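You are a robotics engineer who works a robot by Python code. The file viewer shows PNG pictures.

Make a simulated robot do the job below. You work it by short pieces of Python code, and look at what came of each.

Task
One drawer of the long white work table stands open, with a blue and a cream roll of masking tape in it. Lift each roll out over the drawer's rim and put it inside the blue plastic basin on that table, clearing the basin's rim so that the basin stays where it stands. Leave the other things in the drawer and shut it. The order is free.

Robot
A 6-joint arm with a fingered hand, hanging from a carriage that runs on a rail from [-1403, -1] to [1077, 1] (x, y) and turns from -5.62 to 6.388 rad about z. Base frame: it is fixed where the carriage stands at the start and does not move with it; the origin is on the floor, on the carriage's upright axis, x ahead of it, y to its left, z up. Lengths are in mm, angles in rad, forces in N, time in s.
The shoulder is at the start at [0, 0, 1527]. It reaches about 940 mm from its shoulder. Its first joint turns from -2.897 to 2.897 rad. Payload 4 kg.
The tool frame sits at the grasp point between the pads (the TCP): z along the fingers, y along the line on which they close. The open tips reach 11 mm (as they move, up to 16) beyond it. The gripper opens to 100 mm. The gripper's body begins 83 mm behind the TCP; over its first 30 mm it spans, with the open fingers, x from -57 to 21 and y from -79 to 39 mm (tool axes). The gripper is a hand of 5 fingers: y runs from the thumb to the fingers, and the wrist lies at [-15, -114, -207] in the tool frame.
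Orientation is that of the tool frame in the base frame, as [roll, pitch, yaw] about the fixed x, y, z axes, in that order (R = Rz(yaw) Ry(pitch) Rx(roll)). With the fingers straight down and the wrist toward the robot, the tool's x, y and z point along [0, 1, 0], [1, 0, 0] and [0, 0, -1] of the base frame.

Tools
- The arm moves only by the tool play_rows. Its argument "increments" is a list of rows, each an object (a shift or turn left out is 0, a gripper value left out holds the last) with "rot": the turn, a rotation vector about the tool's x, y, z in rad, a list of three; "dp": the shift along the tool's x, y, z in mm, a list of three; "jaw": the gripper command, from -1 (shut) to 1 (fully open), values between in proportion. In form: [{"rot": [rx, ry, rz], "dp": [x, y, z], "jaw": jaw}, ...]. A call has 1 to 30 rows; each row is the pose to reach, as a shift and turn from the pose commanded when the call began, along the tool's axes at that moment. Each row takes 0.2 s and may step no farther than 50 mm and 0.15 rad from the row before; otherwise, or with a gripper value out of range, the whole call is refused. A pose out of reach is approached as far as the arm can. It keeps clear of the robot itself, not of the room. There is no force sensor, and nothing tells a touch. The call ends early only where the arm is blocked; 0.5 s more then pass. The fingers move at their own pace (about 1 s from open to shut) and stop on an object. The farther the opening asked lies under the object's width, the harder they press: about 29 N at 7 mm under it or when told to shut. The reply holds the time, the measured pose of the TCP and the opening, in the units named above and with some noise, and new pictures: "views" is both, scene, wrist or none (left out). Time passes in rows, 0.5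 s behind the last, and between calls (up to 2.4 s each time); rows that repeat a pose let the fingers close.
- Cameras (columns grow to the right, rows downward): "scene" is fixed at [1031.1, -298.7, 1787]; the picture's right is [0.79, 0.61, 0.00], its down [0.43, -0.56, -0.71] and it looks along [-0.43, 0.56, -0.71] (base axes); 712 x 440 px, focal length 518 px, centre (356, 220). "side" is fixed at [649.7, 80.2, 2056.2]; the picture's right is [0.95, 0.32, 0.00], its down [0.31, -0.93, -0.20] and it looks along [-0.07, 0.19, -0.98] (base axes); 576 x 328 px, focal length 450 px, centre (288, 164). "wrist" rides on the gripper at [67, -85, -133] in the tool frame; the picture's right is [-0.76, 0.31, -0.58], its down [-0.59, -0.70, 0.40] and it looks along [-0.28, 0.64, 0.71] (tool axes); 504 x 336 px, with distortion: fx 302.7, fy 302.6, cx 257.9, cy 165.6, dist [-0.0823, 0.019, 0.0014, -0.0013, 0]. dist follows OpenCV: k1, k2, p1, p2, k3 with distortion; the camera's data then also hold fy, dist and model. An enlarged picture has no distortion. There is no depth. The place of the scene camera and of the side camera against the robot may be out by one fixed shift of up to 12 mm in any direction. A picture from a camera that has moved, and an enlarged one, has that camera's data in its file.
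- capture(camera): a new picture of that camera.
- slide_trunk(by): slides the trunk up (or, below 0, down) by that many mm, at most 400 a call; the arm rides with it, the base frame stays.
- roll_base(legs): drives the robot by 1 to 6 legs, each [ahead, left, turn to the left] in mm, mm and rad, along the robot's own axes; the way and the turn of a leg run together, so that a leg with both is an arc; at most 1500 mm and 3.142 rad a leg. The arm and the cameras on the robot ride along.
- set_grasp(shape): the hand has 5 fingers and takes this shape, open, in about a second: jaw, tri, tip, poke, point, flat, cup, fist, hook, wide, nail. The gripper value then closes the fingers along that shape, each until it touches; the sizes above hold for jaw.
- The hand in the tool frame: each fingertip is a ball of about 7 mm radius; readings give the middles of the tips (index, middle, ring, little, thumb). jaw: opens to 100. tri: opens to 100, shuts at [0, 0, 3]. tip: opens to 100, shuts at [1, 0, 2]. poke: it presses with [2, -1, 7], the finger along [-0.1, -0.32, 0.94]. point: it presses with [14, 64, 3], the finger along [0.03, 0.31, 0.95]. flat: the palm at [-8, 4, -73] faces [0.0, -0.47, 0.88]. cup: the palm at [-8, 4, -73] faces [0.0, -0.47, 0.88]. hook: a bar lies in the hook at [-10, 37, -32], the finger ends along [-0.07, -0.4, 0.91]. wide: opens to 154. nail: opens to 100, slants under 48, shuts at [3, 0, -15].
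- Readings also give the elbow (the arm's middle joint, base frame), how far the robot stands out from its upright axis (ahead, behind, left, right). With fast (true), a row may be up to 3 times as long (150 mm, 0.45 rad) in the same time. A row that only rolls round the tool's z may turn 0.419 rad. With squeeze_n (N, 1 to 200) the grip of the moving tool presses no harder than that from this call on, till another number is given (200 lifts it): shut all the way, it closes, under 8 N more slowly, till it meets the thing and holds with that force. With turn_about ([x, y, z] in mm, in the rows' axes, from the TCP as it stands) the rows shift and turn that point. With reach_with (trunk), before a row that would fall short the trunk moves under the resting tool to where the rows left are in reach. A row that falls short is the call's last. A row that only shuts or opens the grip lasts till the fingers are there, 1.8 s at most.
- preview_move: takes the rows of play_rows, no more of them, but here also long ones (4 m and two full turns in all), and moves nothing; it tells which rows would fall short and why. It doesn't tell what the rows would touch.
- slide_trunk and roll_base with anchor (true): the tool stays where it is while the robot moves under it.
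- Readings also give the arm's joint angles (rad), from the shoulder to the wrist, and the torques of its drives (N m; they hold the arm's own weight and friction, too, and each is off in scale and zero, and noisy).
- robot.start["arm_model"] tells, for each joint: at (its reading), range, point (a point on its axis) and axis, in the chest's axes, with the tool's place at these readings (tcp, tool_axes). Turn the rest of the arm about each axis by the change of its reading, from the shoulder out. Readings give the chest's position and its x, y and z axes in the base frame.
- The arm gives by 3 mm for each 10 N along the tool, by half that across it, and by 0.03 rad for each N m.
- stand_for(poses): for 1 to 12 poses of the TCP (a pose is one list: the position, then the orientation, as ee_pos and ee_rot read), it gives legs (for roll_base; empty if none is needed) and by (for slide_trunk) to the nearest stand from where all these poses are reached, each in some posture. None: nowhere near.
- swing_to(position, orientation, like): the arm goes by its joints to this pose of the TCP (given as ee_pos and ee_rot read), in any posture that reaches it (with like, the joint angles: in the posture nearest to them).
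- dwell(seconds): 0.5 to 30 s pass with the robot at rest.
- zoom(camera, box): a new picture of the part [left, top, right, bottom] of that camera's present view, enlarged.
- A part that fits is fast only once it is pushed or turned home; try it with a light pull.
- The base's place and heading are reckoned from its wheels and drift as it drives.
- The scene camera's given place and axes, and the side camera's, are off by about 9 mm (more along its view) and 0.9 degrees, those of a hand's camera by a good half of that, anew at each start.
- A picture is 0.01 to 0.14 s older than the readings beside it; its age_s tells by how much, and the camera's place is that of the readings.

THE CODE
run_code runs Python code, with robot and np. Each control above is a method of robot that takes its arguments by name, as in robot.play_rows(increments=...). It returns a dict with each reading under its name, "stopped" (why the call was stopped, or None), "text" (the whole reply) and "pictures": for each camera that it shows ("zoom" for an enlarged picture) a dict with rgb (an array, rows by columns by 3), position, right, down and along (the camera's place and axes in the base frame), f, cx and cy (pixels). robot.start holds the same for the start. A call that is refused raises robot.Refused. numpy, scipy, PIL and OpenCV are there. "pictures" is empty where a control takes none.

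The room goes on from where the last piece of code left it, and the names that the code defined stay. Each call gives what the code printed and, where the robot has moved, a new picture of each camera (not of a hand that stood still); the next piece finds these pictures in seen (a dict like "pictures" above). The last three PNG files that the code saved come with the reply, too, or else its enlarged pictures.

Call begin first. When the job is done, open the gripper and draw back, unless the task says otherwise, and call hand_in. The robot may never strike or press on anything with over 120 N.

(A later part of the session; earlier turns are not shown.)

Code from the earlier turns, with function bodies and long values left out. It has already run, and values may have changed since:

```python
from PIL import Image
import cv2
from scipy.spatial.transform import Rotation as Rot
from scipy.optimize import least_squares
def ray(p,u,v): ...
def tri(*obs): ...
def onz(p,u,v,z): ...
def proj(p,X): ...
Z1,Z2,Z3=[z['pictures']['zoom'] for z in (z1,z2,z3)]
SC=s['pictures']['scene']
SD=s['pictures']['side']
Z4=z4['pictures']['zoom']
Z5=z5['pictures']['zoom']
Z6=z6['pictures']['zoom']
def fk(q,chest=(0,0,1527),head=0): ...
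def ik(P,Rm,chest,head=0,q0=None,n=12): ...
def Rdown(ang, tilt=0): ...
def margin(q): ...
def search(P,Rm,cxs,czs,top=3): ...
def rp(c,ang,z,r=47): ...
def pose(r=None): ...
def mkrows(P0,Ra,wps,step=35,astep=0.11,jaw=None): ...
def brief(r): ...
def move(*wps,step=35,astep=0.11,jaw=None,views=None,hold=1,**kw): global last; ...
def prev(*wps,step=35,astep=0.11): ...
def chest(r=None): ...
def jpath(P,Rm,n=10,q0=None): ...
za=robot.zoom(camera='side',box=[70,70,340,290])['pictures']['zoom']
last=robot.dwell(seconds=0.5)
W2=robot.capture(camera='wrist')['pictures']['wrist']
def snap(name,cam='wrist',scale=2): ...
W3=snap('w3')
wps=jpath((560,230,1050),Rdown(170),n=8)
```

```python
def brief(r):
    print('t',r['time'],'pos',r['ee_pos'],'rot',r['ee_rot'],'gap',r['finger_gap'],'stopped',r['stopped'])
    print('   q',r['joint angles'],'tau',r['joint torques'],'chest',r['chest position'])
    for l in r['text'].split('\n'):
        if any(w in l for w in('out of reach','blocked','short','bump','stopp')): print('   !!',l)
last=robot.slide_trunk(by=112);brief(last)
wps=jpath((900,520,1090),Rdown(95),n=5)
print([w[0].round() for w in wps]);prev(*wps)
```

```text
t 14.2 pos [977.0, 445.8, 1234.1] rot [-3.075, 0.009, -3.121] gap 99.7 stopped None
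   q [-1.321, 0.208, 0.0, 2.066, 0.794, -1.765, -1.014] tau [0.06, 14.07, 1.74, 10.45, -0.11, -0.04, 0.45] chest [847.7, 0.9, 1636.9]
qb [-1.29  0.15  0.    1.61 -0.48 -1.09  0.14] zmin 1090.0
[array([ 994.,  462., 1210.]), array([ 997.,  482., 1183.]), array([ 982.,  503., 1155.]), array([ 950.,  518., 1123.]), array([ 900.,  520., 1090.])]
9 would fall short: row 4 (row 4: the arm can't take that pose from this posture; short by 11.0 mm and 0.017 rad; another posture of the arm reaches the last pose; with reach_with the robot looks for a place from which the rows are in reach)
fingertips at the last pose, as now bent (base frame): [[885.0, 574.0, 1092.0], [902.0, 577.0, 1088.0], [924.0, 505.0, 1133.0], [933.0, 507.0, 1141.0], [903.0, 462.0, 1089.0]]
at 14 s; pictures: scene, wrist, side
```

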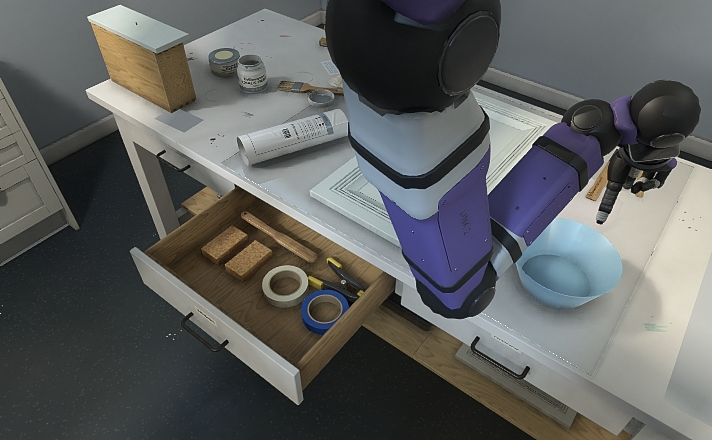

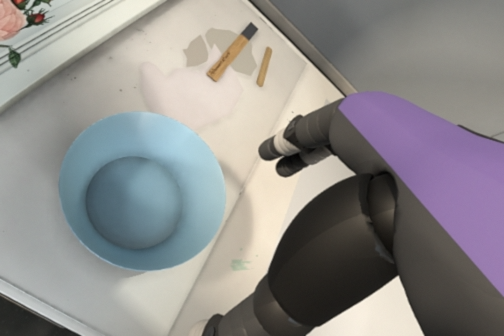

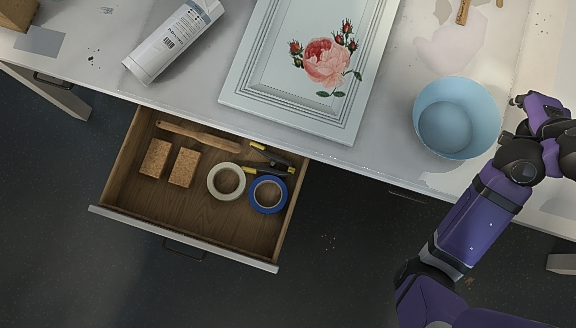

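```python
W4=snap('w4')
def eul(Rm): return [float(x) for x in Rot.from_matrix(Rm).as_euler('xyz')]
last=robot.swing_to(position=[920,500,1095],orientation=eul(Rdown(95)),like=[-1.29,0.15,0,1.61,-0.48,-1.09,0.14]);brief(last)
last=robot.dwell(seconds=0.5);brief(last)
W5=snap('w5')
wps=jpath((600,220,1020),Rdown(170),n=8)
print([w[0].round() for w in wps]);prev(*wps)
```

```text
t 16.8 pos [921.5, 499.7, 1095.9] rot [-3.141, 0.004, -3.057] gap 99.7 stopped None
   q [-1.211, 0.122, 0.0, 1.66, -0.607, -1.11, 0.192] tau [0.02, 13.34, 1.95, 12.03, 0.27, 0.38, 0.44] chest [848.0, 0.5, 1637.6]
t 17.4 pos [921.4, 499.3, 1095.8] rot [-3.141, 0.002, -3.057] gap 99.7 stopped None
   q [-1.211, 0.122, 0.0, 1.66, -0.609, -1.11, 0.194] tau [0.23, 14.21, 1.72, 11.95, 0.3, 0.42, 0.34] chest [848.0, 0.5, 1637.6]
qb [-1.84 -0.21  0.    1.78 -1.11 -0.92 -0.01] zmin 1020.0
[array([ 866.,  485., 1082.]), array([ 814.,  463., 1070.]), array([ 765.,  435., 1059.]), array([ 721.,  401., 1049.]), array([ 681.,  361., 1040.]), array([ 648.,  318., 1032.]), array([ 621.,  270., 1025.]), array([ 600.,  220., 1020.])]
16 every row is in reach
fingertips at the last pose, as now bent (base frame): [[543.0, 220.0, 1020.0], [545.0, 238.0, 1016.0], [620.0, 241.0, 1061.0], [621.0, 250.0, 1069.0], [656.0, 210.0, 1017.0]]
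at 17 s; pictures: scene, wrist, side, w4.png, w5.png
```

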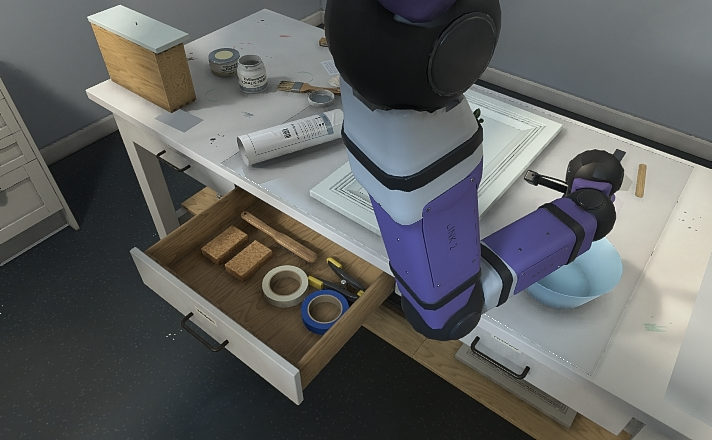

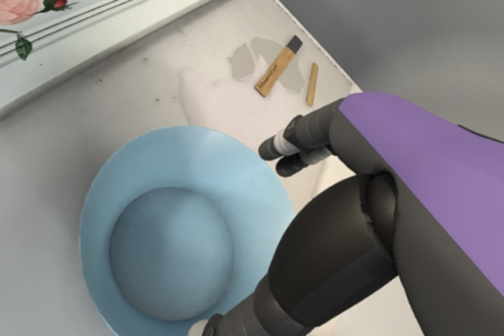

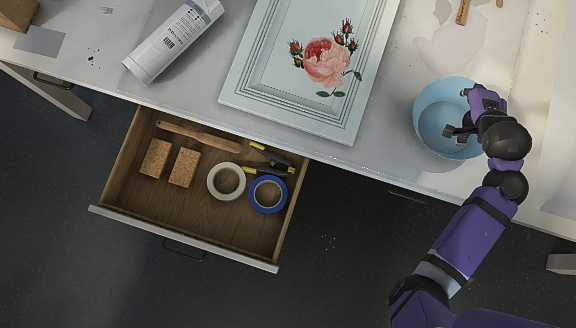

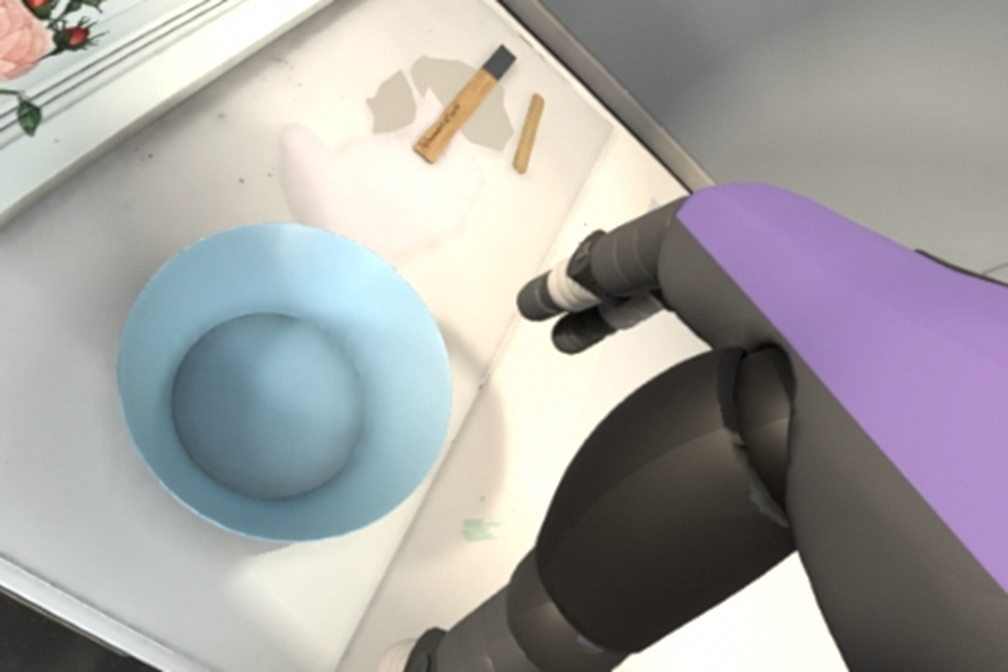

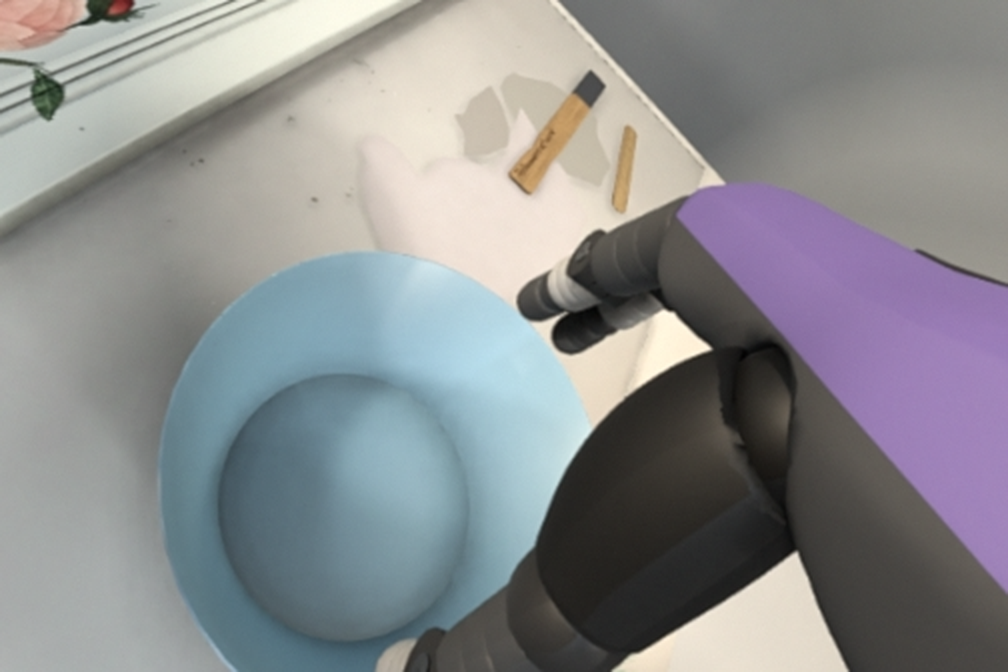

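```python
move(*wps,hold=3)
W6=snap('w6')
wps=jpath((480,150,960),Rdown(170),n=3);prev(*wps)
move(*wps,hold=3)
W7=snap('w7')
```

```text
t 21.2 pos [600.4, 221.1, 1020.2] rot [3.142, -0.001, -1.744] gap 99.7 stopped None
   q [-1.831, -0.209, 0.0, 1.773, -1.126, -0.922, -0.012] tau [0.41, 5.75, 1.82, 9.67, 0.19, 0.49, 0.36] chest [848.0, 0.5, 1637.6]
qb [-2.53 -0.15  0.    1.53 -0.36 -0.75 -0.11] zmin 960.0
6 every row is in reach
fingertips at the last pose, as now bent (base frame): [[423.0, 149.0, 960.0], [424.0, 167.0, 956.0], [500.0, 169.0, 1001.0], [500.0, 178.0, 1009.0], [536.0, 139.0, 957.0]]
t 23.8 pos [480.7, 148.6, 960.0] rot [3.135, 0.006, -1.743] gap 99.7 stopped None
   q [-2.529, -0.162, 0.0, 1.539, -0.351, -0.74, -0.117] tau [0.52, 6.6, 1.98, 11.63, 0.14, 0.39, 0.41] chest [847.9, 0.5, 1637.6]
at 24 s; pictures: scene, wrist, side, w6.png, w7.png
```

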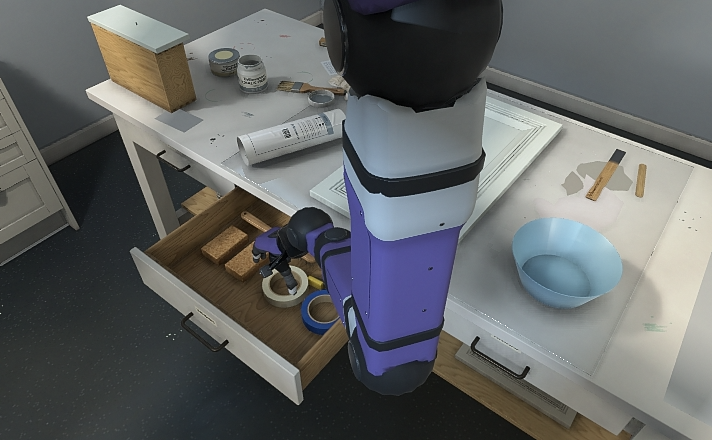

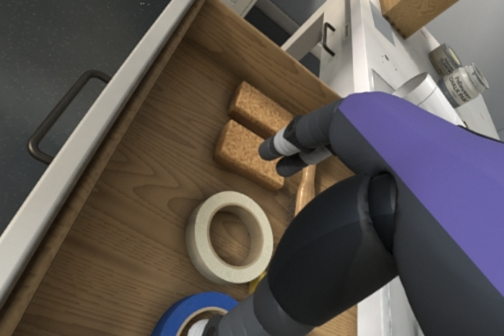

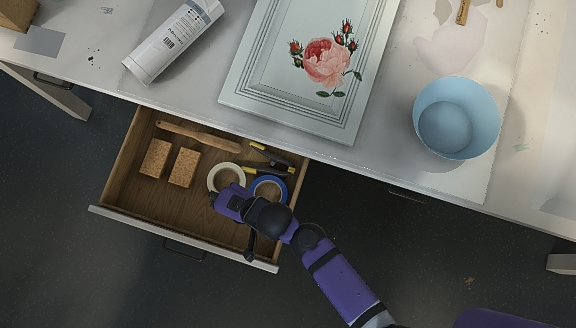

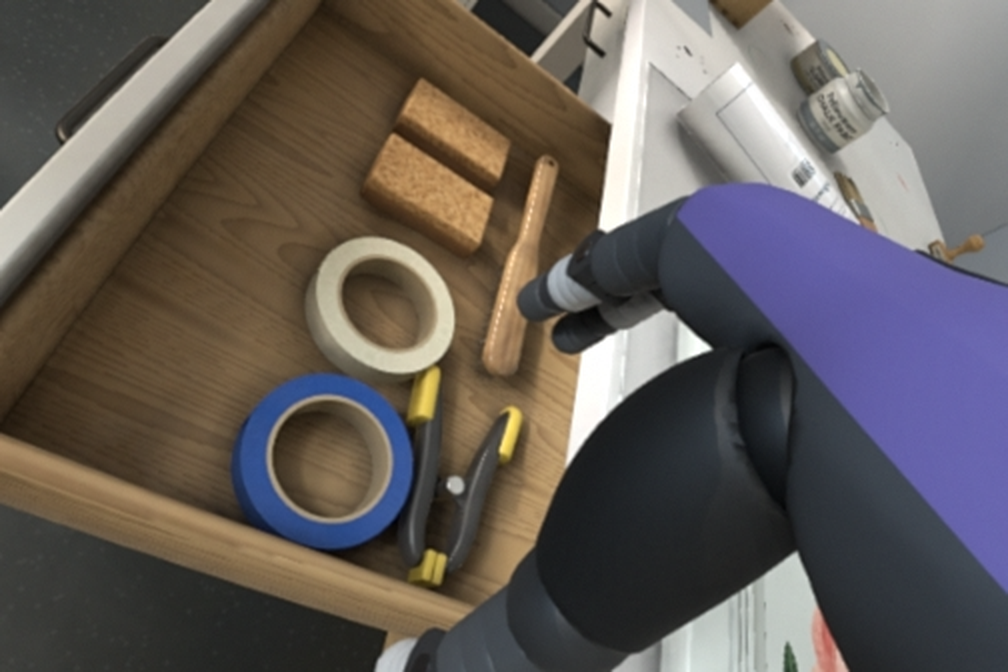

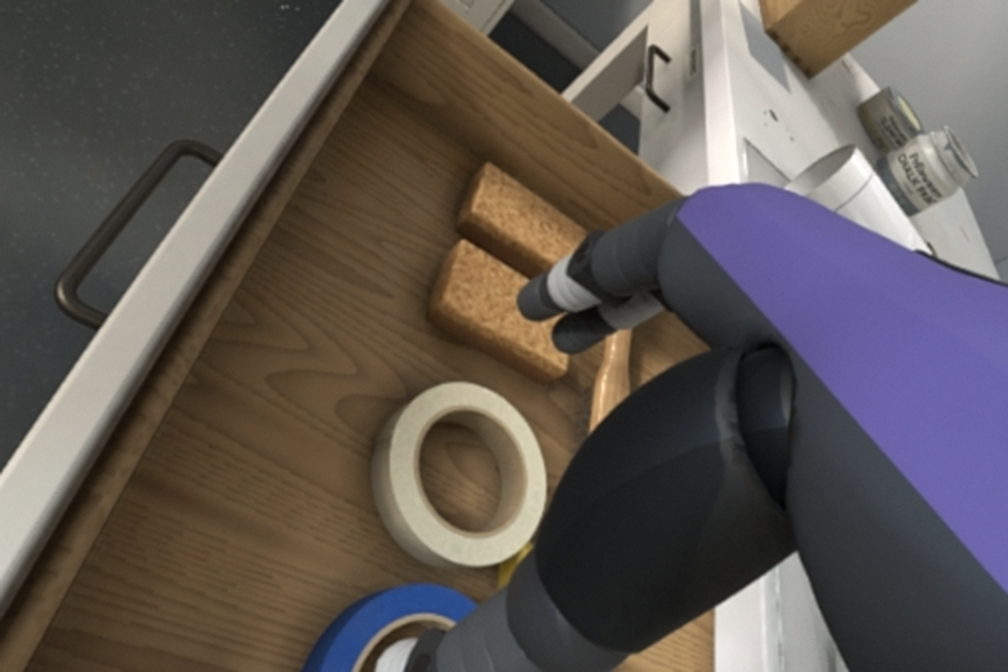

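```python
r7=last
wps=jpath((520,250,930),Rdown(195),n=3);prev(*wps)
move(*wps,hold=3)
W8=snap('w8');r8=last
def overlay(p,pts,name,scale=2,col=(255,0,0),rad=2):
    im=cv2.resize(p['rgb'],None,fx=scale,fy=scale,interpolation=cv2.INTER_CUBIC).copy()
    for u,v in proj(p,pts):
        cv2.circle(im,(int(round((u+0.5)*scale-0.5)),int(round((v+0.5)*scale-0.5))),rad,col,-1)
    Image.fromarray(im).save(name+'.png')
P,Rm=pose();tips=np.array(last['fingertips'])@Rm.T+P
print(proj(W8,tips))
overlay(W8,tips,'w8')
```

```text
qb [-2.04  0.17  0.    1.02 -0.97 -0.77 -0.52] zmin 929.056057490584
6 every row is in reach
fingertips at the last pose, as now bent (base frame): [[467.0, 227.0, 929.0], [461.0, 244.0, 925.0], [528.0, 278.0, 970.0], [525.0, 286.0, 978.0], [574.0, 265.0, 926.0]]
t 25.6 pos [519.3, 248.9, 930.6] rot [-3.134, -0.008, -1.309] gap 99.7 stopped None
   q [-2.044, 0.18, 0.0, 1.023, -0.969, -0.782, -0.51] tau [-0.32, 13.1, 1.99, 9.52, -0.24, 0.33, 0.43] chest [847.9, 0.5, 1637.6]
[[270.47 148.63]
 [286.83 164.61]
 [336.55 260.27]
 [363.25 264.05]
 [209.76 332.6 ]]
at 26 s; pictures: scene, wrist, side, w8.png
```

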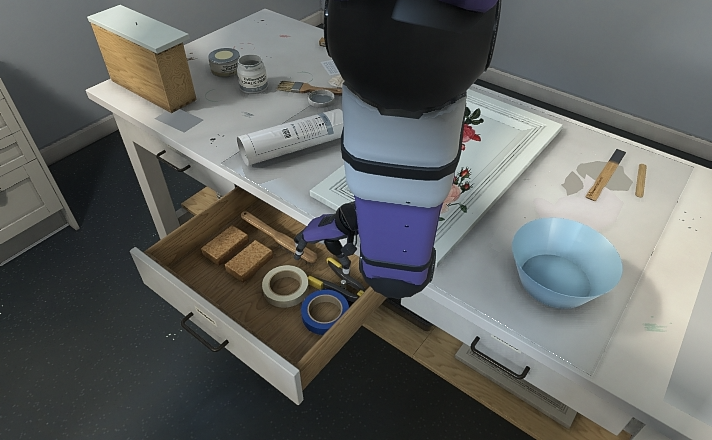

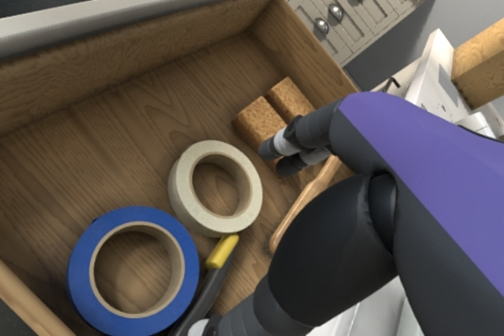

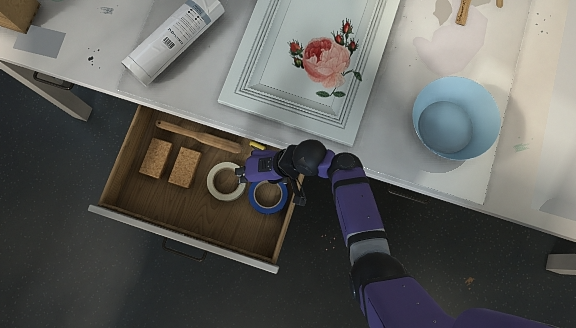

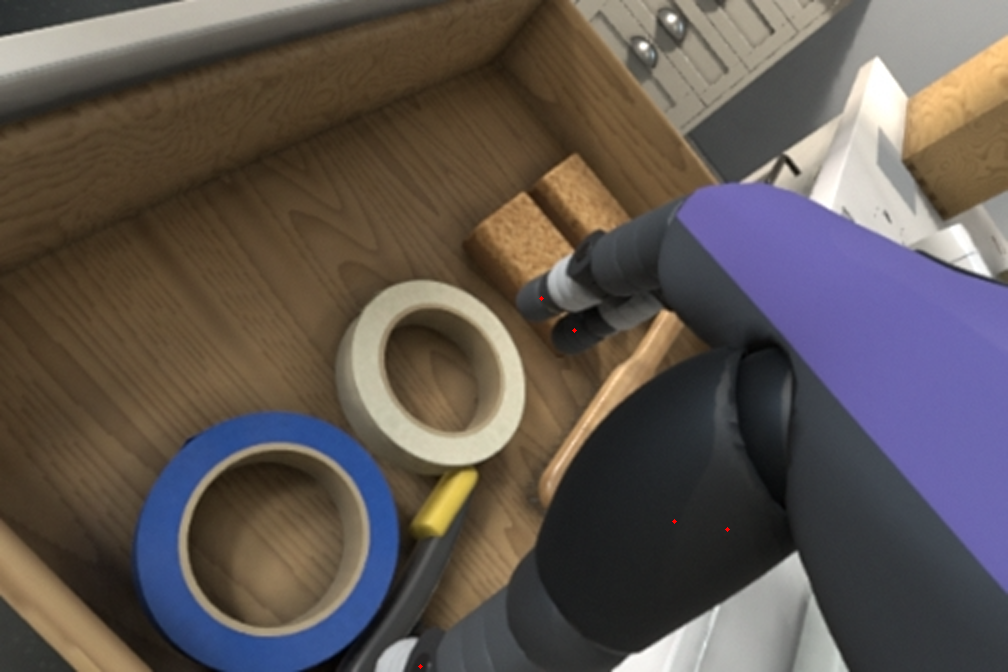

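```python
from scipy.ndimage import map_coordinates,gaussian_filter
h2=lambda u,v:((u+0.5)/2-0.5,(v+0.5)/2-0.5)
print('cream',tri((W6,*h2(383,304)),(W7,*h2(472.5,471.5)),(W8,*h2(445,370))))
print('blue',tri((W6,*h2(329.5,459.5)),(W8,*h2(275,539))))
print('cork',tri((W6,*h2(393,133)),(W7,*h2(463,239)),(W8,*h2(525,192))))
print('cork2',tri((W6,*h2(421,79)),(W7,*h2(488,163)),(W8,*h2(576,154))))
print('spot',tri((W2,*h2(219,191)),(W3,*h2(276,101)),(W4,*h2(241,180)),(W5,*h2(315,200))))
print('basin floor',tri((W2,*h2(285,460)),(W3,*h2(309,364)),(W4,*h2(268,405)),(W5,*h2(344,508))))
def circ(c,r,n=90):
    a=np.linspace(0,2*np.pi,n,endpoint=False);return np.stack([c[0]+r*np.cos(a),c[1]+r*np.sin(a),c[2]+0*a],1)
def conic_fit(obs,x0):
    def f(x):
        out=[]
        for p,pts in obs:
            for u,v in pts:
                X=onz(p,u,v,x[2]);out.append(np.hypot(*(X[:2]-x[:2]))-x[3])
        return out
    r=least_squares(f,x0);return r.x,np.std(r.fun)
H=lambda L:[h2(*p) for p in L]
print('rim',conic_fit([(W2,H([(104,425),(297,236),(511,460),(315,640),(150,298),(470,330),(465,577),(160,575)])),(W3,H([(131,305),(307,129),(539,360),(370,525),(200,455),(480,215)])),(W4,H([(118,370),(283,223),(452,390),(292,541),(170,492),(400,270)])),(W5,H([(159,480),(372,251),(520,312),(590,425),(230,665)]))],[943,549,953,115]))
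print('floor',conic_fit([(W2,H([(169,455),(285,346),(399,460),(287,576)])),(W3,H([(195,355),(300,253),(424,370),(320,476)])),(W4,H([(172,400),(265,312),(363,405),(271,498)])),(W5,H([(219,505),(340,374),(469,510),(346,641)]))],[943,549,875,75]))
```

```text
cream (array([408.29, 231.25, 780.68]), array([3.68, 1.05, 2.87]))
blue (array([534.7 , 233.6 , 776.25]), array([1.86, 1.86]))
cork (array([246.68, 179.61, 785.25]), array([2.03, 1.35, 1.22]))
cork2 (array([157.37, 179.98, 785.47]), array([1.93, 1.19, 0.99]))
spot (array([796.92, 680.29, 903.27]), array([0.99, 0.97, 1.74, 1.47]))
basin floor (array([928.3 , 530.22, 905.34]), array([1.61, 0.69, 1.65, 2.61]))
rim (array([931.76, 539.63, 983.75, 110.27]), np.float64(0.9220420553372679))
floor (array([930.77, 535.86, 909.59,  71.58]), np.float64(1.0554859001688652))
at 26 s; pictures: none, as the robot has not moved
```

```python
Z7=robot.zoom(camera='scene',box=[250,205,390,300])['pictures']['zoom']
Z8=robot.zoom(camera='scene',box=[500,130,680,240])['pictures']['zoom']
Z9=robot.zoom(camera='side',box=[390,0,530,80])['pictures']['zoom']
print(proj(Z7,tips))
```

```text
[[266.55 215.08]
 [280.04 194.41]
 [429.39 150.85]
 [434.06 126.12]
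 [490.81 275.69]]
at 26 s; pictures: 050_zoom.png, 051_zoom.png, 052_zoom.png
```

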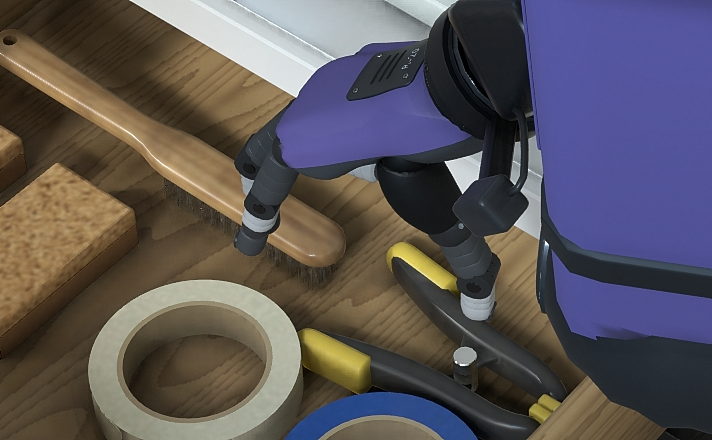

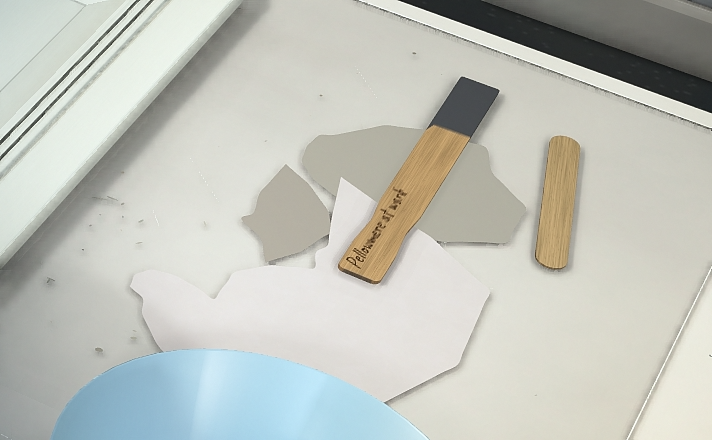

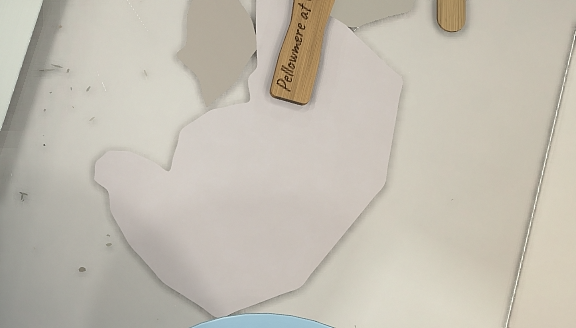

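```python
def kind(p):
    if p.get('dist') is not None or abs(p['position'][2]-1787)>1 and abs(p['position'][2]-2056.2)>1: return 0
    return 1 if abs(p['position'][2]-1787)<1 else 2
def corr(p,x):
    k=kind(p);v=x[6*k:6*k+6]
    B=np.stack([p['right'],p['down'],p['along']],1)
    B2=B@Rot.from_rotvec(v[3:]/1000).as_matrix()
    q=dict(p);q['position']=p['position']+B@v[:3];q['right'],q['down'],q['along']=B2.T;return q
pts={
'spot':[(W2,h2(219,191)),(W3,h2(276,101)),(W4,h2(241,180)),(W5,h2(315,200)),(Z8,(99,351)),(Z9,(82,269))],
'stick':[(W2,h2(520,159)),(W3,h2(579,119)),(W4,h2(520,173)),(W5,h2(619,212)),(Z8,(551,268)),(Z9,(451,31))],
'stir':[(W2,h2(418,146)),(W3,h2(478,92)),(W4,h2(424,155)),(W5,h2(521,184)),(Z8,(359,274)),(Z9,(289,99))],
'pivot':[(W6,h2(455,484)),(Z7,(465,355)),(Z1,(340.5,102.5))],
'cork':[(W6,h2(393,133)),(W7,h2(463,239)),(W8,h2(525,192)),(Z2,(35,118)),(Z1,(97,141))],
'cork2':[(W6,h2(421,79)),(W7,h2(488,163)),(W8,h2(576,154)),(Z1,(29,121)),(Z6,(229,44))],
'hole':[(W6,h2(551,163)),(Z7,(9,40)),(Z1,(75,7))],
}
known=[(tips[0],Z7,(250,241)),(tips[4],Z7,(476,306)),(tips[0],W8,h2(534,302)),(tips[1],W8,h2(570,335))]
circs={
'rim':([931,540,980,110],[(W2,H([(104,425),(297,236),(511,460),(315,640),(150,298),(470,330),(465,577),(160,575)])),(W3,H([(131,305),(307,129),(539,360),(370,525),(200,455),(480,215)])),(W4,H([(118,370),(283,223),(452,390),(292,541),(170,492),(400,270)])),(W5,H([(159,480),(372,251),(520,312),(590,425),(230,665)])),(Z3,[(175,175),(300,87),(521,247),(395,336)]),(Z4,[(154,160),(272,47),(404,175),(288,285)])]),
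'floor':([931,536,905,72],[(W2,H([(169,455),(285,346),(399,460),(287,576)])),(W3,H([(195,355),(300,253),(424,370),(320,476)])),(W4,H([(172,400),(265,312),(363,405),(271,498)])),(W5,H([(219,505),(340,374),(469,510),(346,641)])),(Z4,[(169,188),(243,117),(324,195),(248,267)])]),
'cream_in':([408,231,780,38],[(W6,H([(342,298),(378,259),(424,312),(391,349)])),(W7,H([(418,464),(466,410),(527,480),(481,533)])),(W8,H([(385,360),(432,307),(505,382),(452,433)])),(Z7,[(123,368),(200,305),(266,352),(190,419)]),(Z1,[(202,144),(233,116),(263,144),(232,174)])]),
'cream_out':([408,231,780,55],[(W6,H([(370,236),(455,318),(397,375)])),(W7,H([(458,381),(547,485),(483,567)])),(W8,H([(422,280),(525,385),(450,466)])),(Z7,[(89,372),(202,280),(302,355)]),(Z1,[(233,98),(278,144)])]),
'blue_in':([534,233,776,38],[(W6,H([(272,455),(327,401),(387,463),(332,518)])),(W8,H([(188,538),(275,450),(362,540),(275,628)])),(Z2,[(319,272),(372,223),(426,264),(373,312)]),(Z1,[(300,174),(330,144),(360,174),(330,204)])]),
'blue_out':([534,233,776,56],[(W6,H([(326,373),(414,466)])),(W8,H([(275,411),(400,540),(135,545)])),(Z2,[(291,272),(375,202),(454,255)]),(Z1,[(330,128),(376,174),(285,174)])]),
}
PN=list(pts);CN=list(circs)
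x0=np.r_[np.zeros(18),np.concatenate([tri(*[(p,*uv) for p,uv in pts[n]])[0] for n in PN]),np.concatenate([circs[n][0] for n in CN])]
SIG=np.array([3,3,4,6,6,6]+[10,10,14,12,12,12]*2,float)
def resid(x):
    out=list(x[:18]/SIG);cache={}
    def C(p):
        if id(p) not in cache: cache[id(p)]=corr(p,x)
        return cache[id(p)]
    def pr(X,p,uv):
        o,d=ray(C(p),*uv);e=X-o;e=e-d*(e@d);return list(e/1.3)
    for i,n in enumerate(PN):
        for p,uv in pts[n]: out+=pr(x[18+3*i:21+3*i],p,uv)
    for X,p,uv in known: out+=pr(X,p,uv)
    b=18+3*len(PN)
    for i,n in enumerate(CN):
        c=x[b+4*i:b+4*i+4]
        for p,L in circs[n][1]:
            for uv in L:
                X=onz(C(p),*uv,c[2]);out.append((np.hypot(*(X[:2]-c[:2]))-c[3])/1.5)
    return np.array(out)
sol=least_squares(resid,x0,loss='soft_l1');XC=sol.x
print('rms',np.sqrt(np.mean(sol.fun**2)));print(XC[:18].reshape(3,6))
for i,n in enumerate(PN):print(n,XC[18+3*i:21+3*i])
b=18+3*len(PN)
for i,n in enumerate(CN):print(n,XC[b+4*i:b+4*i+4])
C=lambda p:corr(p,XC)
print('front top R',tri((C(Z5),519,248),(C(Z6),461,336)))
print('front top L',tri((C(Z5),27,85),(C(Z6),72,41)))
print('door corner',tri((C(SD),352,145),(C(SC),436,264)))
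```

```text
rms 0.6057345675492602
[[ 0.47 -1.63  3.71 -2.33  7.12 -9.58]
 [ 0.14 -2.31  7.76  9.93  4.88 -3.51]
 [-6.9  -0.08 -4.18  5.43  2.68  9.85]]
spot [800.75 684.26 899.59]
stick [999.44 933.78 903.45]
stir [903.35 847.59 905.21]
pivot [516.06 324.29 787.24]
cork [247.78 182.88 787.61]
cork2 [158.96 182.67 787.68]
hole [164.55 333.68 802.8 ]
rim [935.71 541.58 985.62 109.26]
floor [936.21 541.59 903.1   72.75]
cream_in [406.64 234.46 786.74  37.54]
cream_out [405.69 235.27 784.84  56.4 ]
blue_in [531.74 236.43 785.    37.18]
blue_out [531.86 236.99 785.23  56.23]
front top R (array([624.48,  53.35, 856.04]), array([0.65, 0.65]))
front top L (array([ 97.09,  51.88, 863.62]), array([0.04, 0.04]))
door corner (array([711.33, 412.57, 912.55]), array([0.64, 0.64]))
at 26 s; pictures: none, as the robot has not moved
```

```python
CR=np.array([406.3,234.8,785.5]);BL=np.array([531.8,236.7,785.]);BA=np.array([936,541.5,903.])
def hcyl(p,uv,c,r,far=True):
    o,d=ray(C(p),*uv);e=o[:2]-c[:2];a=d[:2]@d[:2];b=2*e@d[:2];cc=e@e-r*r
    t=(-b+(1 if far else -1)*np.sqrt(b*b-4*a*cc))/(2*a);return (o+t*d)
print('cream inner bottom',hcyl(Z2,(240,161),CR,37.5),hcyl(W8,h2(425,327),CR,37.5))
print('cream outer bottom',hcyl(Z2,(232,263),CR,56.3,False))
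print('blue inner bottom',hcyl(Z2,(378,245),BL,37.5),hcyl(W8,h2(275,465),BL,37.5))
print('blue outer bottom',hcyl(Z2,(350,354),BL,56.3,False))
for z in (840,850,860):
    print(z,'wall inner top',onz(C(Z1),341,322,z),onz(C(Z1),412,103,z),onz(C(Z2),290,438,z),onz(C(Z2),574,141,z))
print('table edge',onz(C(za),440,125,900),onz(C(za),190,45,900),onz(C(za),570,166,900))
print('handle',tri((C(Z5),219,197),(C(Z6),184,222)),tri((C(Z5),322,229),(C(Z6),263,285)))
print('handle feet',tri((C(Z5),226,170),(C(Z6),206,200)),tri((C(Z5),331,205),(C(Z6),290,266)))
print('front bottom R',tri((C(Z6),461,416),(C(Z5),514,262)))
im=Z2['rgb'].copy()
for c in (CR,BL):
    for dz,col in ((0,(255,0,0)),(-24,(0,255,0)),(-30,(255,255,0))):
        for r_ in (37.5,56.3):
            for u,v in proj(C(Z2),circ(c+[0,0,dz],r_,60)): cv2.circle(im,(int(round(u)),int(round(v))),1,col,-1)
Image.fromarray(im).resize((1424,880)).save('o.png')
```

```text
cream inner bottom [379.79 261.32 760.85] [378.02 210.17 759.8 ]
cream outer bottom [439.8  189.55 761.62]
blue inner bottom [509.71 267.   758.62] [502.91 212.79 757.19]
blue outer bottom [553.99 184.96 759.58]
840 wall inner top [602.69  72.63 840.  ] [602.   339.75 840.  ] [601.24  80.39 840.  ] [600.97 375.14 840.  ]
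850 wall inner top [603.02  72.67 850.  ] [602.34 337.6  850.  ] [605.76  76.43 850.  ] [605.49 368.06 850.  ]
860 wall inner top [603.36  72.71 860.  ] [602.68 335.45 860.  ] [610.27  72.47 860.  ] [610.   360.97 860.  ]
table edge [605.91 356.25 900.  ] [126.6  357.51 900.  ] [845.32 356.65 900.  ]
handle (array([304.49,   3.98, 788.26]), array([0.46, 0.46])) (array([419.12,   5.27, 790.23]), array([1.62, 1.62]))
handle feet (array([301.66,  32.93, 789.4 ]), array([0.65, 0.65])) (array([420.59,  33.21, 788.12]), array([0.61, 0.61]))
front bottom R (array([624.1 ,  37.25, 738.28]), array([2.15, 2.15]))
at 26 s; pictures: o.png
```

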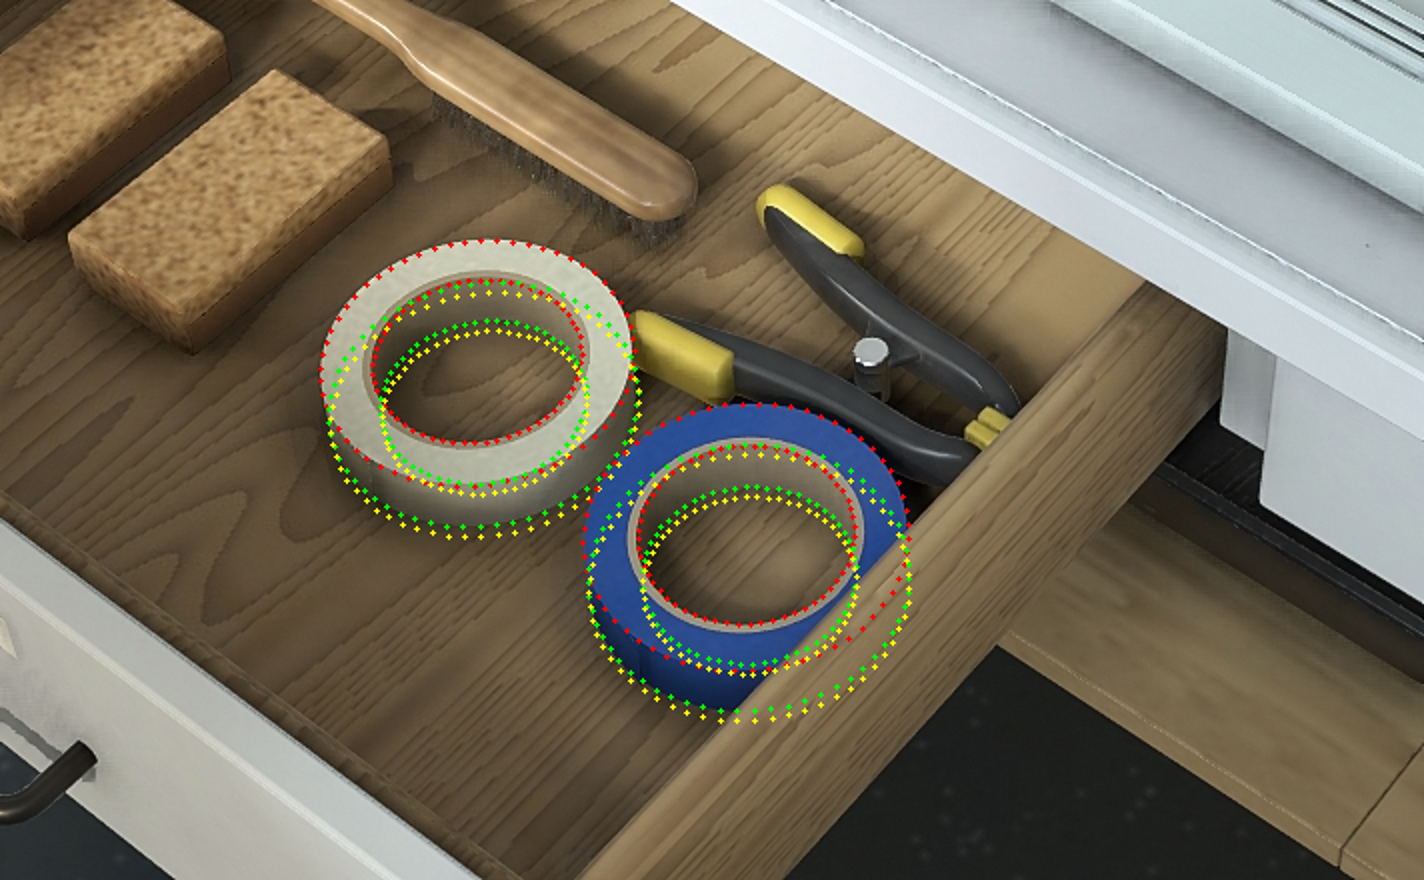

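```python
def grip(j,n=3,**kw):
    global last
    last=robot.play_rows(increments=[{'jaw':j}]*n,**kw);print('gap',last['finger_gap'],last['fingertips']);return last
grip(-0.62);grip(-0.2)
print('cork right edge',onz(C(Z1),146,160,788),onz(C(Z1),174,77,788))
for cz in (1470,1500,1530):
    for P,a in ((rp(CR,180,778),180),(rp(CR,180,900),180),(rp(BL,195,778),195),(rp(BL,195,900),195)):
        print(cz,P,a,ik(np.array(P,float),Rdown(a),(848,0,cz),q0=[-2.3,0.2,0,1,-0.6,-0.7,-0.3]))
```

```text
gap 18.5 [[8.7, 15.6, 3.6], [-8.7, 16.2, 4.1], [-24.2, -16.9, -41.2], [-33.1, -15.5, -48.7], [-0.1, -17.1, 3.0]]
gap 40.5 [[9.4, 26.8, 3.8], [-8.9, 27.4, 3.7], [-24.2, -16.9, -41.2], [-33.1, -15.5, -48.7], [0.5, -27.6, 3.1]]
cork right edge [313.1  182.15 788.  ] [309.21 290.54 788.  ]
1470 [359.3 234.8 778. ] 180 [array([-2.47,  0.36,  0.  ,  0.85, -0.47, -0.61, -0.28])]
1470 [359.3 234.8 900. ] 180 [array([-2.43,  0.28,  0.  ,  1.36, -0.77, -0.97,  0.08])]
1470 [486.4  224.54 778.  ] 195 [array([-2.16,  0.15,  0.  ,  1.12, -0.93, -0.78, -0.41])]
1470 [486.4  224.54 900.  ] 195 [array([-2.12,  0.17,  0.  ,  1.53, -1.46, -0.95,  0.21])]
1500 [359.3 234.8 778. ] 180 [array([-2.48,  0.44,  0.  ,  0.6 , -0.43, -0.47, -0.35])]
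1500 [359.3 234.8 900. ] 180 [array([-2.45,  0.28,  0.  ,  1.26, -0.67, -0.9 , -0.03])]
1500 [486.4  224.54 778.  ] 195 [array([-2.17,  0.19,  0.  ,  0.97, -0.84, -0.7 , -0.53])]
1500 [486.4  224.54 900.  ] 195 [array([-2.13,  0.15,  0.  ,  1.45, -1.31, -0.93,  0.04])]
1530 [359.3 234.8 778. ] 180 []
1530 [359.3 234.8 900. ] 180 [array([-2.46,  0.29,  0.  ,  1.16, -0.59, -0.82, -0.12])]
1530 [486.4  224.54 778.  ] 195 [array([-2.19,  0.24,  0.  ,  0.77, -0.76, -0.6 , -0.65])]
1530 [486.4  224.54 900.  ] 195 [array([-2.14,  0.13,  0.  ,  1.35, -1.17, -0.9 , -0.13])]
at 29 s; pictures: scene, wrist, side
```

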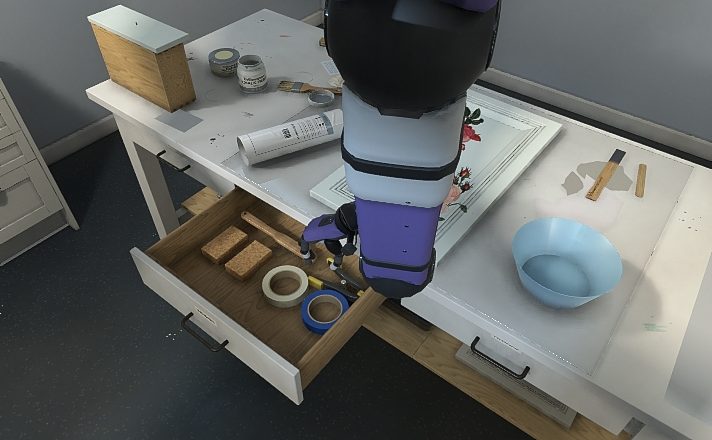

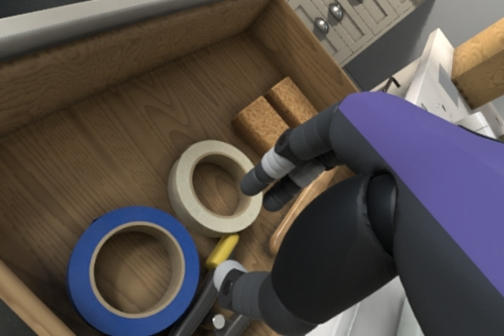

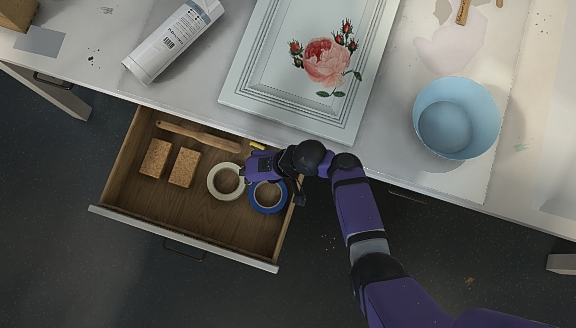

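```python
A1=185;G1=rp(CR,A1,776)
move((G1+[0,0,184],Rdown(A1)),hold=2)
last=robot.slide_trunk(by=-140);brief(last)
last=robot.dwell(seconds=0.5);brief(last)
W9=robot.capture(camera='wrist')['pictures']['wrist']
P,Rm=pose();tips=np.array(last['fingertips'])@Rm.T+P
overlay(C(W9),np.r_[circ(CR,37.5,40),circ(CR,56.3,40),tips[[0,1,4]]],'w9')
Za=robot.zoom(camera='scene',box=[220,215,360,320])['pictures']['zoom']
overlay(C(Za),np.r_[circ(CR,37.5,40),tips[[0,1,4]]],'za',scale=1)
```

```text
t 30.9 pos [358.4, 234.3, 962.0] rot [3.134, 0.003, -1.485] gap 40.5 stopped None
   q [-2.442, 0.358, 0.0, 0.892, -0.572, -0.665, -0.291] tau [0.25, 17.15, 1.94, 11.14, -0.14, 0.48, 0.34] chest [847.9, 0.5, 1637.6]
t 33.2 pos [359.3, 234.0, 821.9] rot [3.134, 0.003, -1.485] gap 40.5 stopped None
   q [-2.442, 0.361, 0.0, 0.885, -0.571, -0.661, -0.295] tau [-0.54, 18.11, 1.3, 9.97, 0.07, 0.58, 0.31] chest [847.4, -0.1, 1497.7]
t 33.7 pos [359.2, 234.0, 821.8] rot [3.134, 0.003, -1.485] gap 40.5 stopped None
   q [-2.442, 0.361, 0.0, 0.883, -0.571, -0.66, -0.295] tau [0.46, 18.13, 1.98, 10.38, -0.14, 0.53, 0.36] chest [847.4, -0.1, 1497.7]
at 34 s; pictures: scene, wrist, side, w9.png, za.png
```

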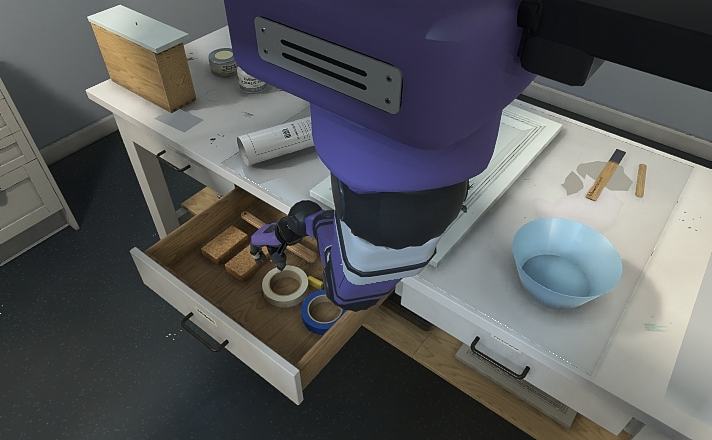

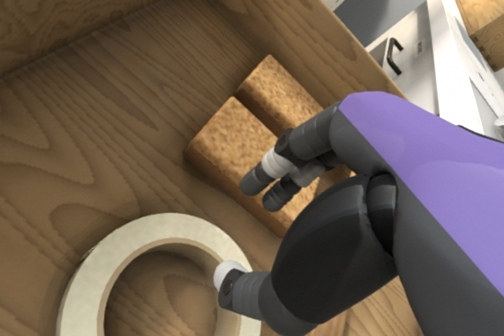

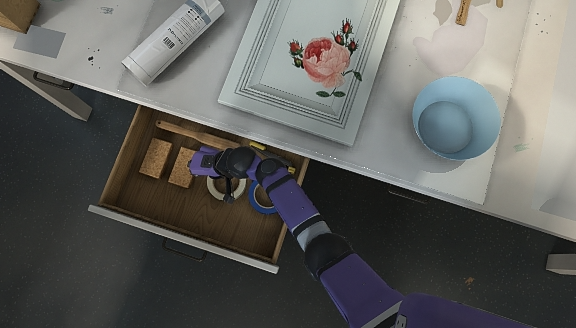

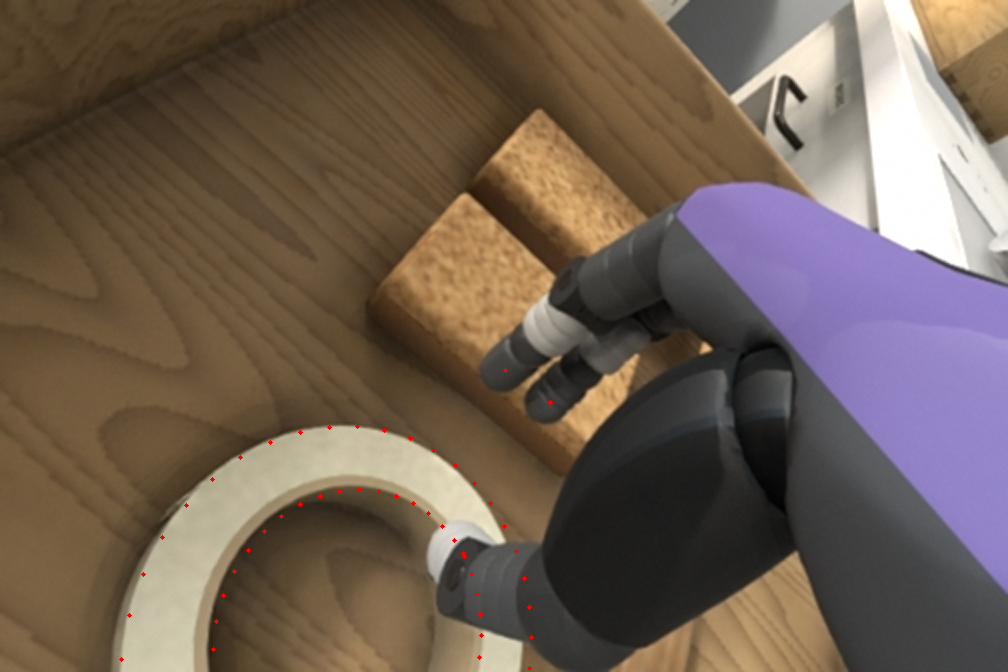

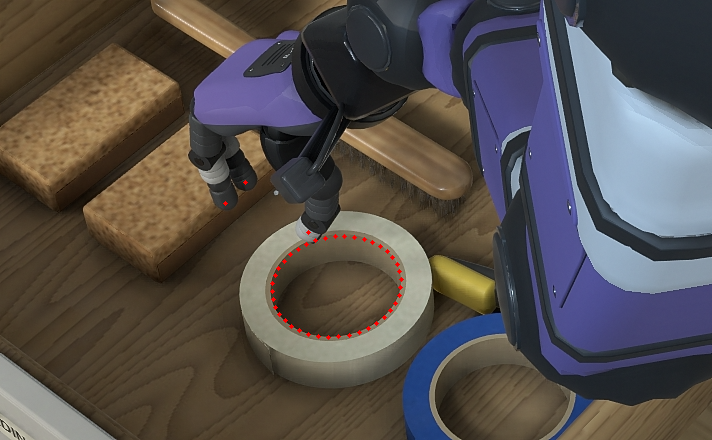

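```python
Zb=robot.zoom(camera='scene',box=[240,235,300,285])['pictures']['zoom']
Zc=robot.zoom(camera='side',box=[170,135,250,205])['pictures']['zoom']
P,Rm=pose()
for n,a,b in (('tip',(503,370),(226,201)),('dip',(550,328),(213,175)),('pip',(583,288),(207,152))):
    X,e=tri((C(W9),*h2(*a)),(C(Za),*b));print(n,Rm.T@(X-P),e)
for a in (200,210):
  for z in (776,830):
    print(a,z,ik(rp(CR,a,z),Rdown(a),(848,0,1498),q0=[-2.3,0.2,0,1,-0.6,-0.7,-0.3]))
```

```text
tip [10.88 24.28  0.4 ] [0.65 0.65]
dip [ 10.09  32.35 -16.88] [0.53 0.53]
pip [ 13.56  31.46 -37.84] [2.54 2.54]
200 776 []
200 830 [array([-2.41,  0.45,  0.  ,  0.77, -0.77, -0.71, -0.42])]
210 776 []
210 830 [array([-2.39,  0.53,  0.  ,  0.61, -0.86, -0.71, -0.56])]
at 34 s; pictures: 062_zoom.png, 063_zoom.png
```

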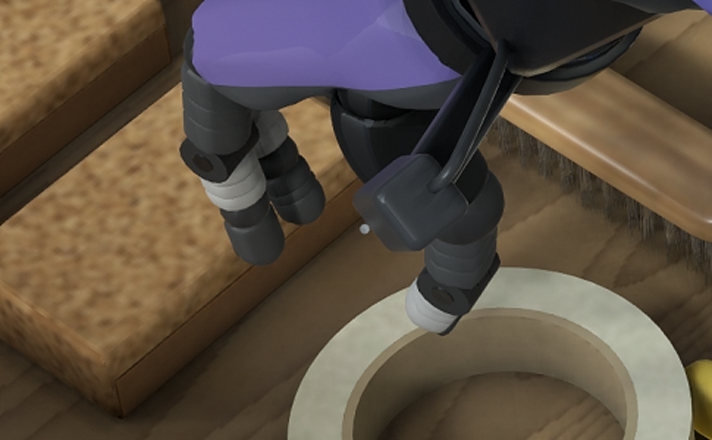

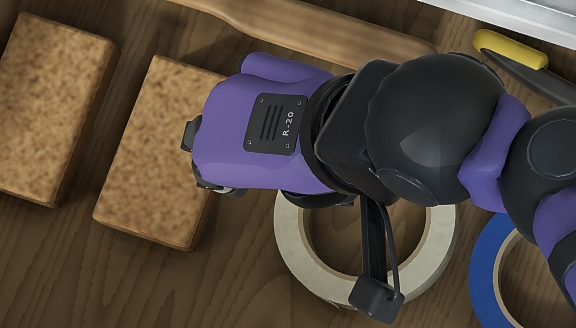

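```python
CR=np.array([406.6,233.3,785.5]);G1=rp(CR,A1,777,r=46.3)
grip(-0.28)
last=robot.slide_trunk(by=-15);brief(last)
move((np.r_[G1[:2],803],Rdown(A1)),hold=2)
move((G1,Rdown(A1)),step=7,hold=2)
print(G1,last['fingertips'])
Zb=robot.zoom(camera='scene',box=[235,240,325,315])['pictures']['zoom']
```

```text
gap 37.2 [[8.9, 24.4, 4.6], [-8.7, 26.4, 4.3], [-24.2, -16.9, -41.2], [-33.1, -15.5, -48.7], [-0.3, -26.3, 2.5]]
t 35.3 pos [359.1, 235.1, 806.2] rot [3.132, 0.003, -1.485] gap 36.9 stopped None
   q [-2.442, 0.363, 0.0, 0.878, -0.569, -0.656, -0.298] tau [0.58, 17.82, 1.49, 10.64, -0.09, 0.44, 0.26] chest [846.8, 0.3, 1484.3]
t 35.9 pos [360.8, 229.8, 805.0] rot [-3.138, 0.001, -1.486] gap 36.9 stopped None
   q [-2.454, 0.354, 0.0, 0.89, -0.56, -0.67, -0.291] tau [-0.11, 17.81, 2.04, 10.41, -0.16, 0.5, 0.44] chest [846.8, 0.3, 1484.4]
t 37.5 pos [360.0, 225.8, 775.1] rot [3.139, -0.006, -1.484] gap 36.6 stopped None
   q [-2.461, 0.419, 0.0, 0.674, -0.51, -0.534, -0.374] tau [0.06, 18.27, 2.15, 10.29, -0.15, 0.39, 0.35] chest [846.8, 0.3, 1484.4]
[360.48 229.26 777.  ] [[8.9, 24.4, 4.6], [-9.1, 25.5, 4.0], [-24.2, -16.9, -41.2], [-33.1, -15.5, -48.7], [-0.3, -26.3, 2.5]]
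at 37 s; pictures: scene, wrist, side, 068_zoom.png
```

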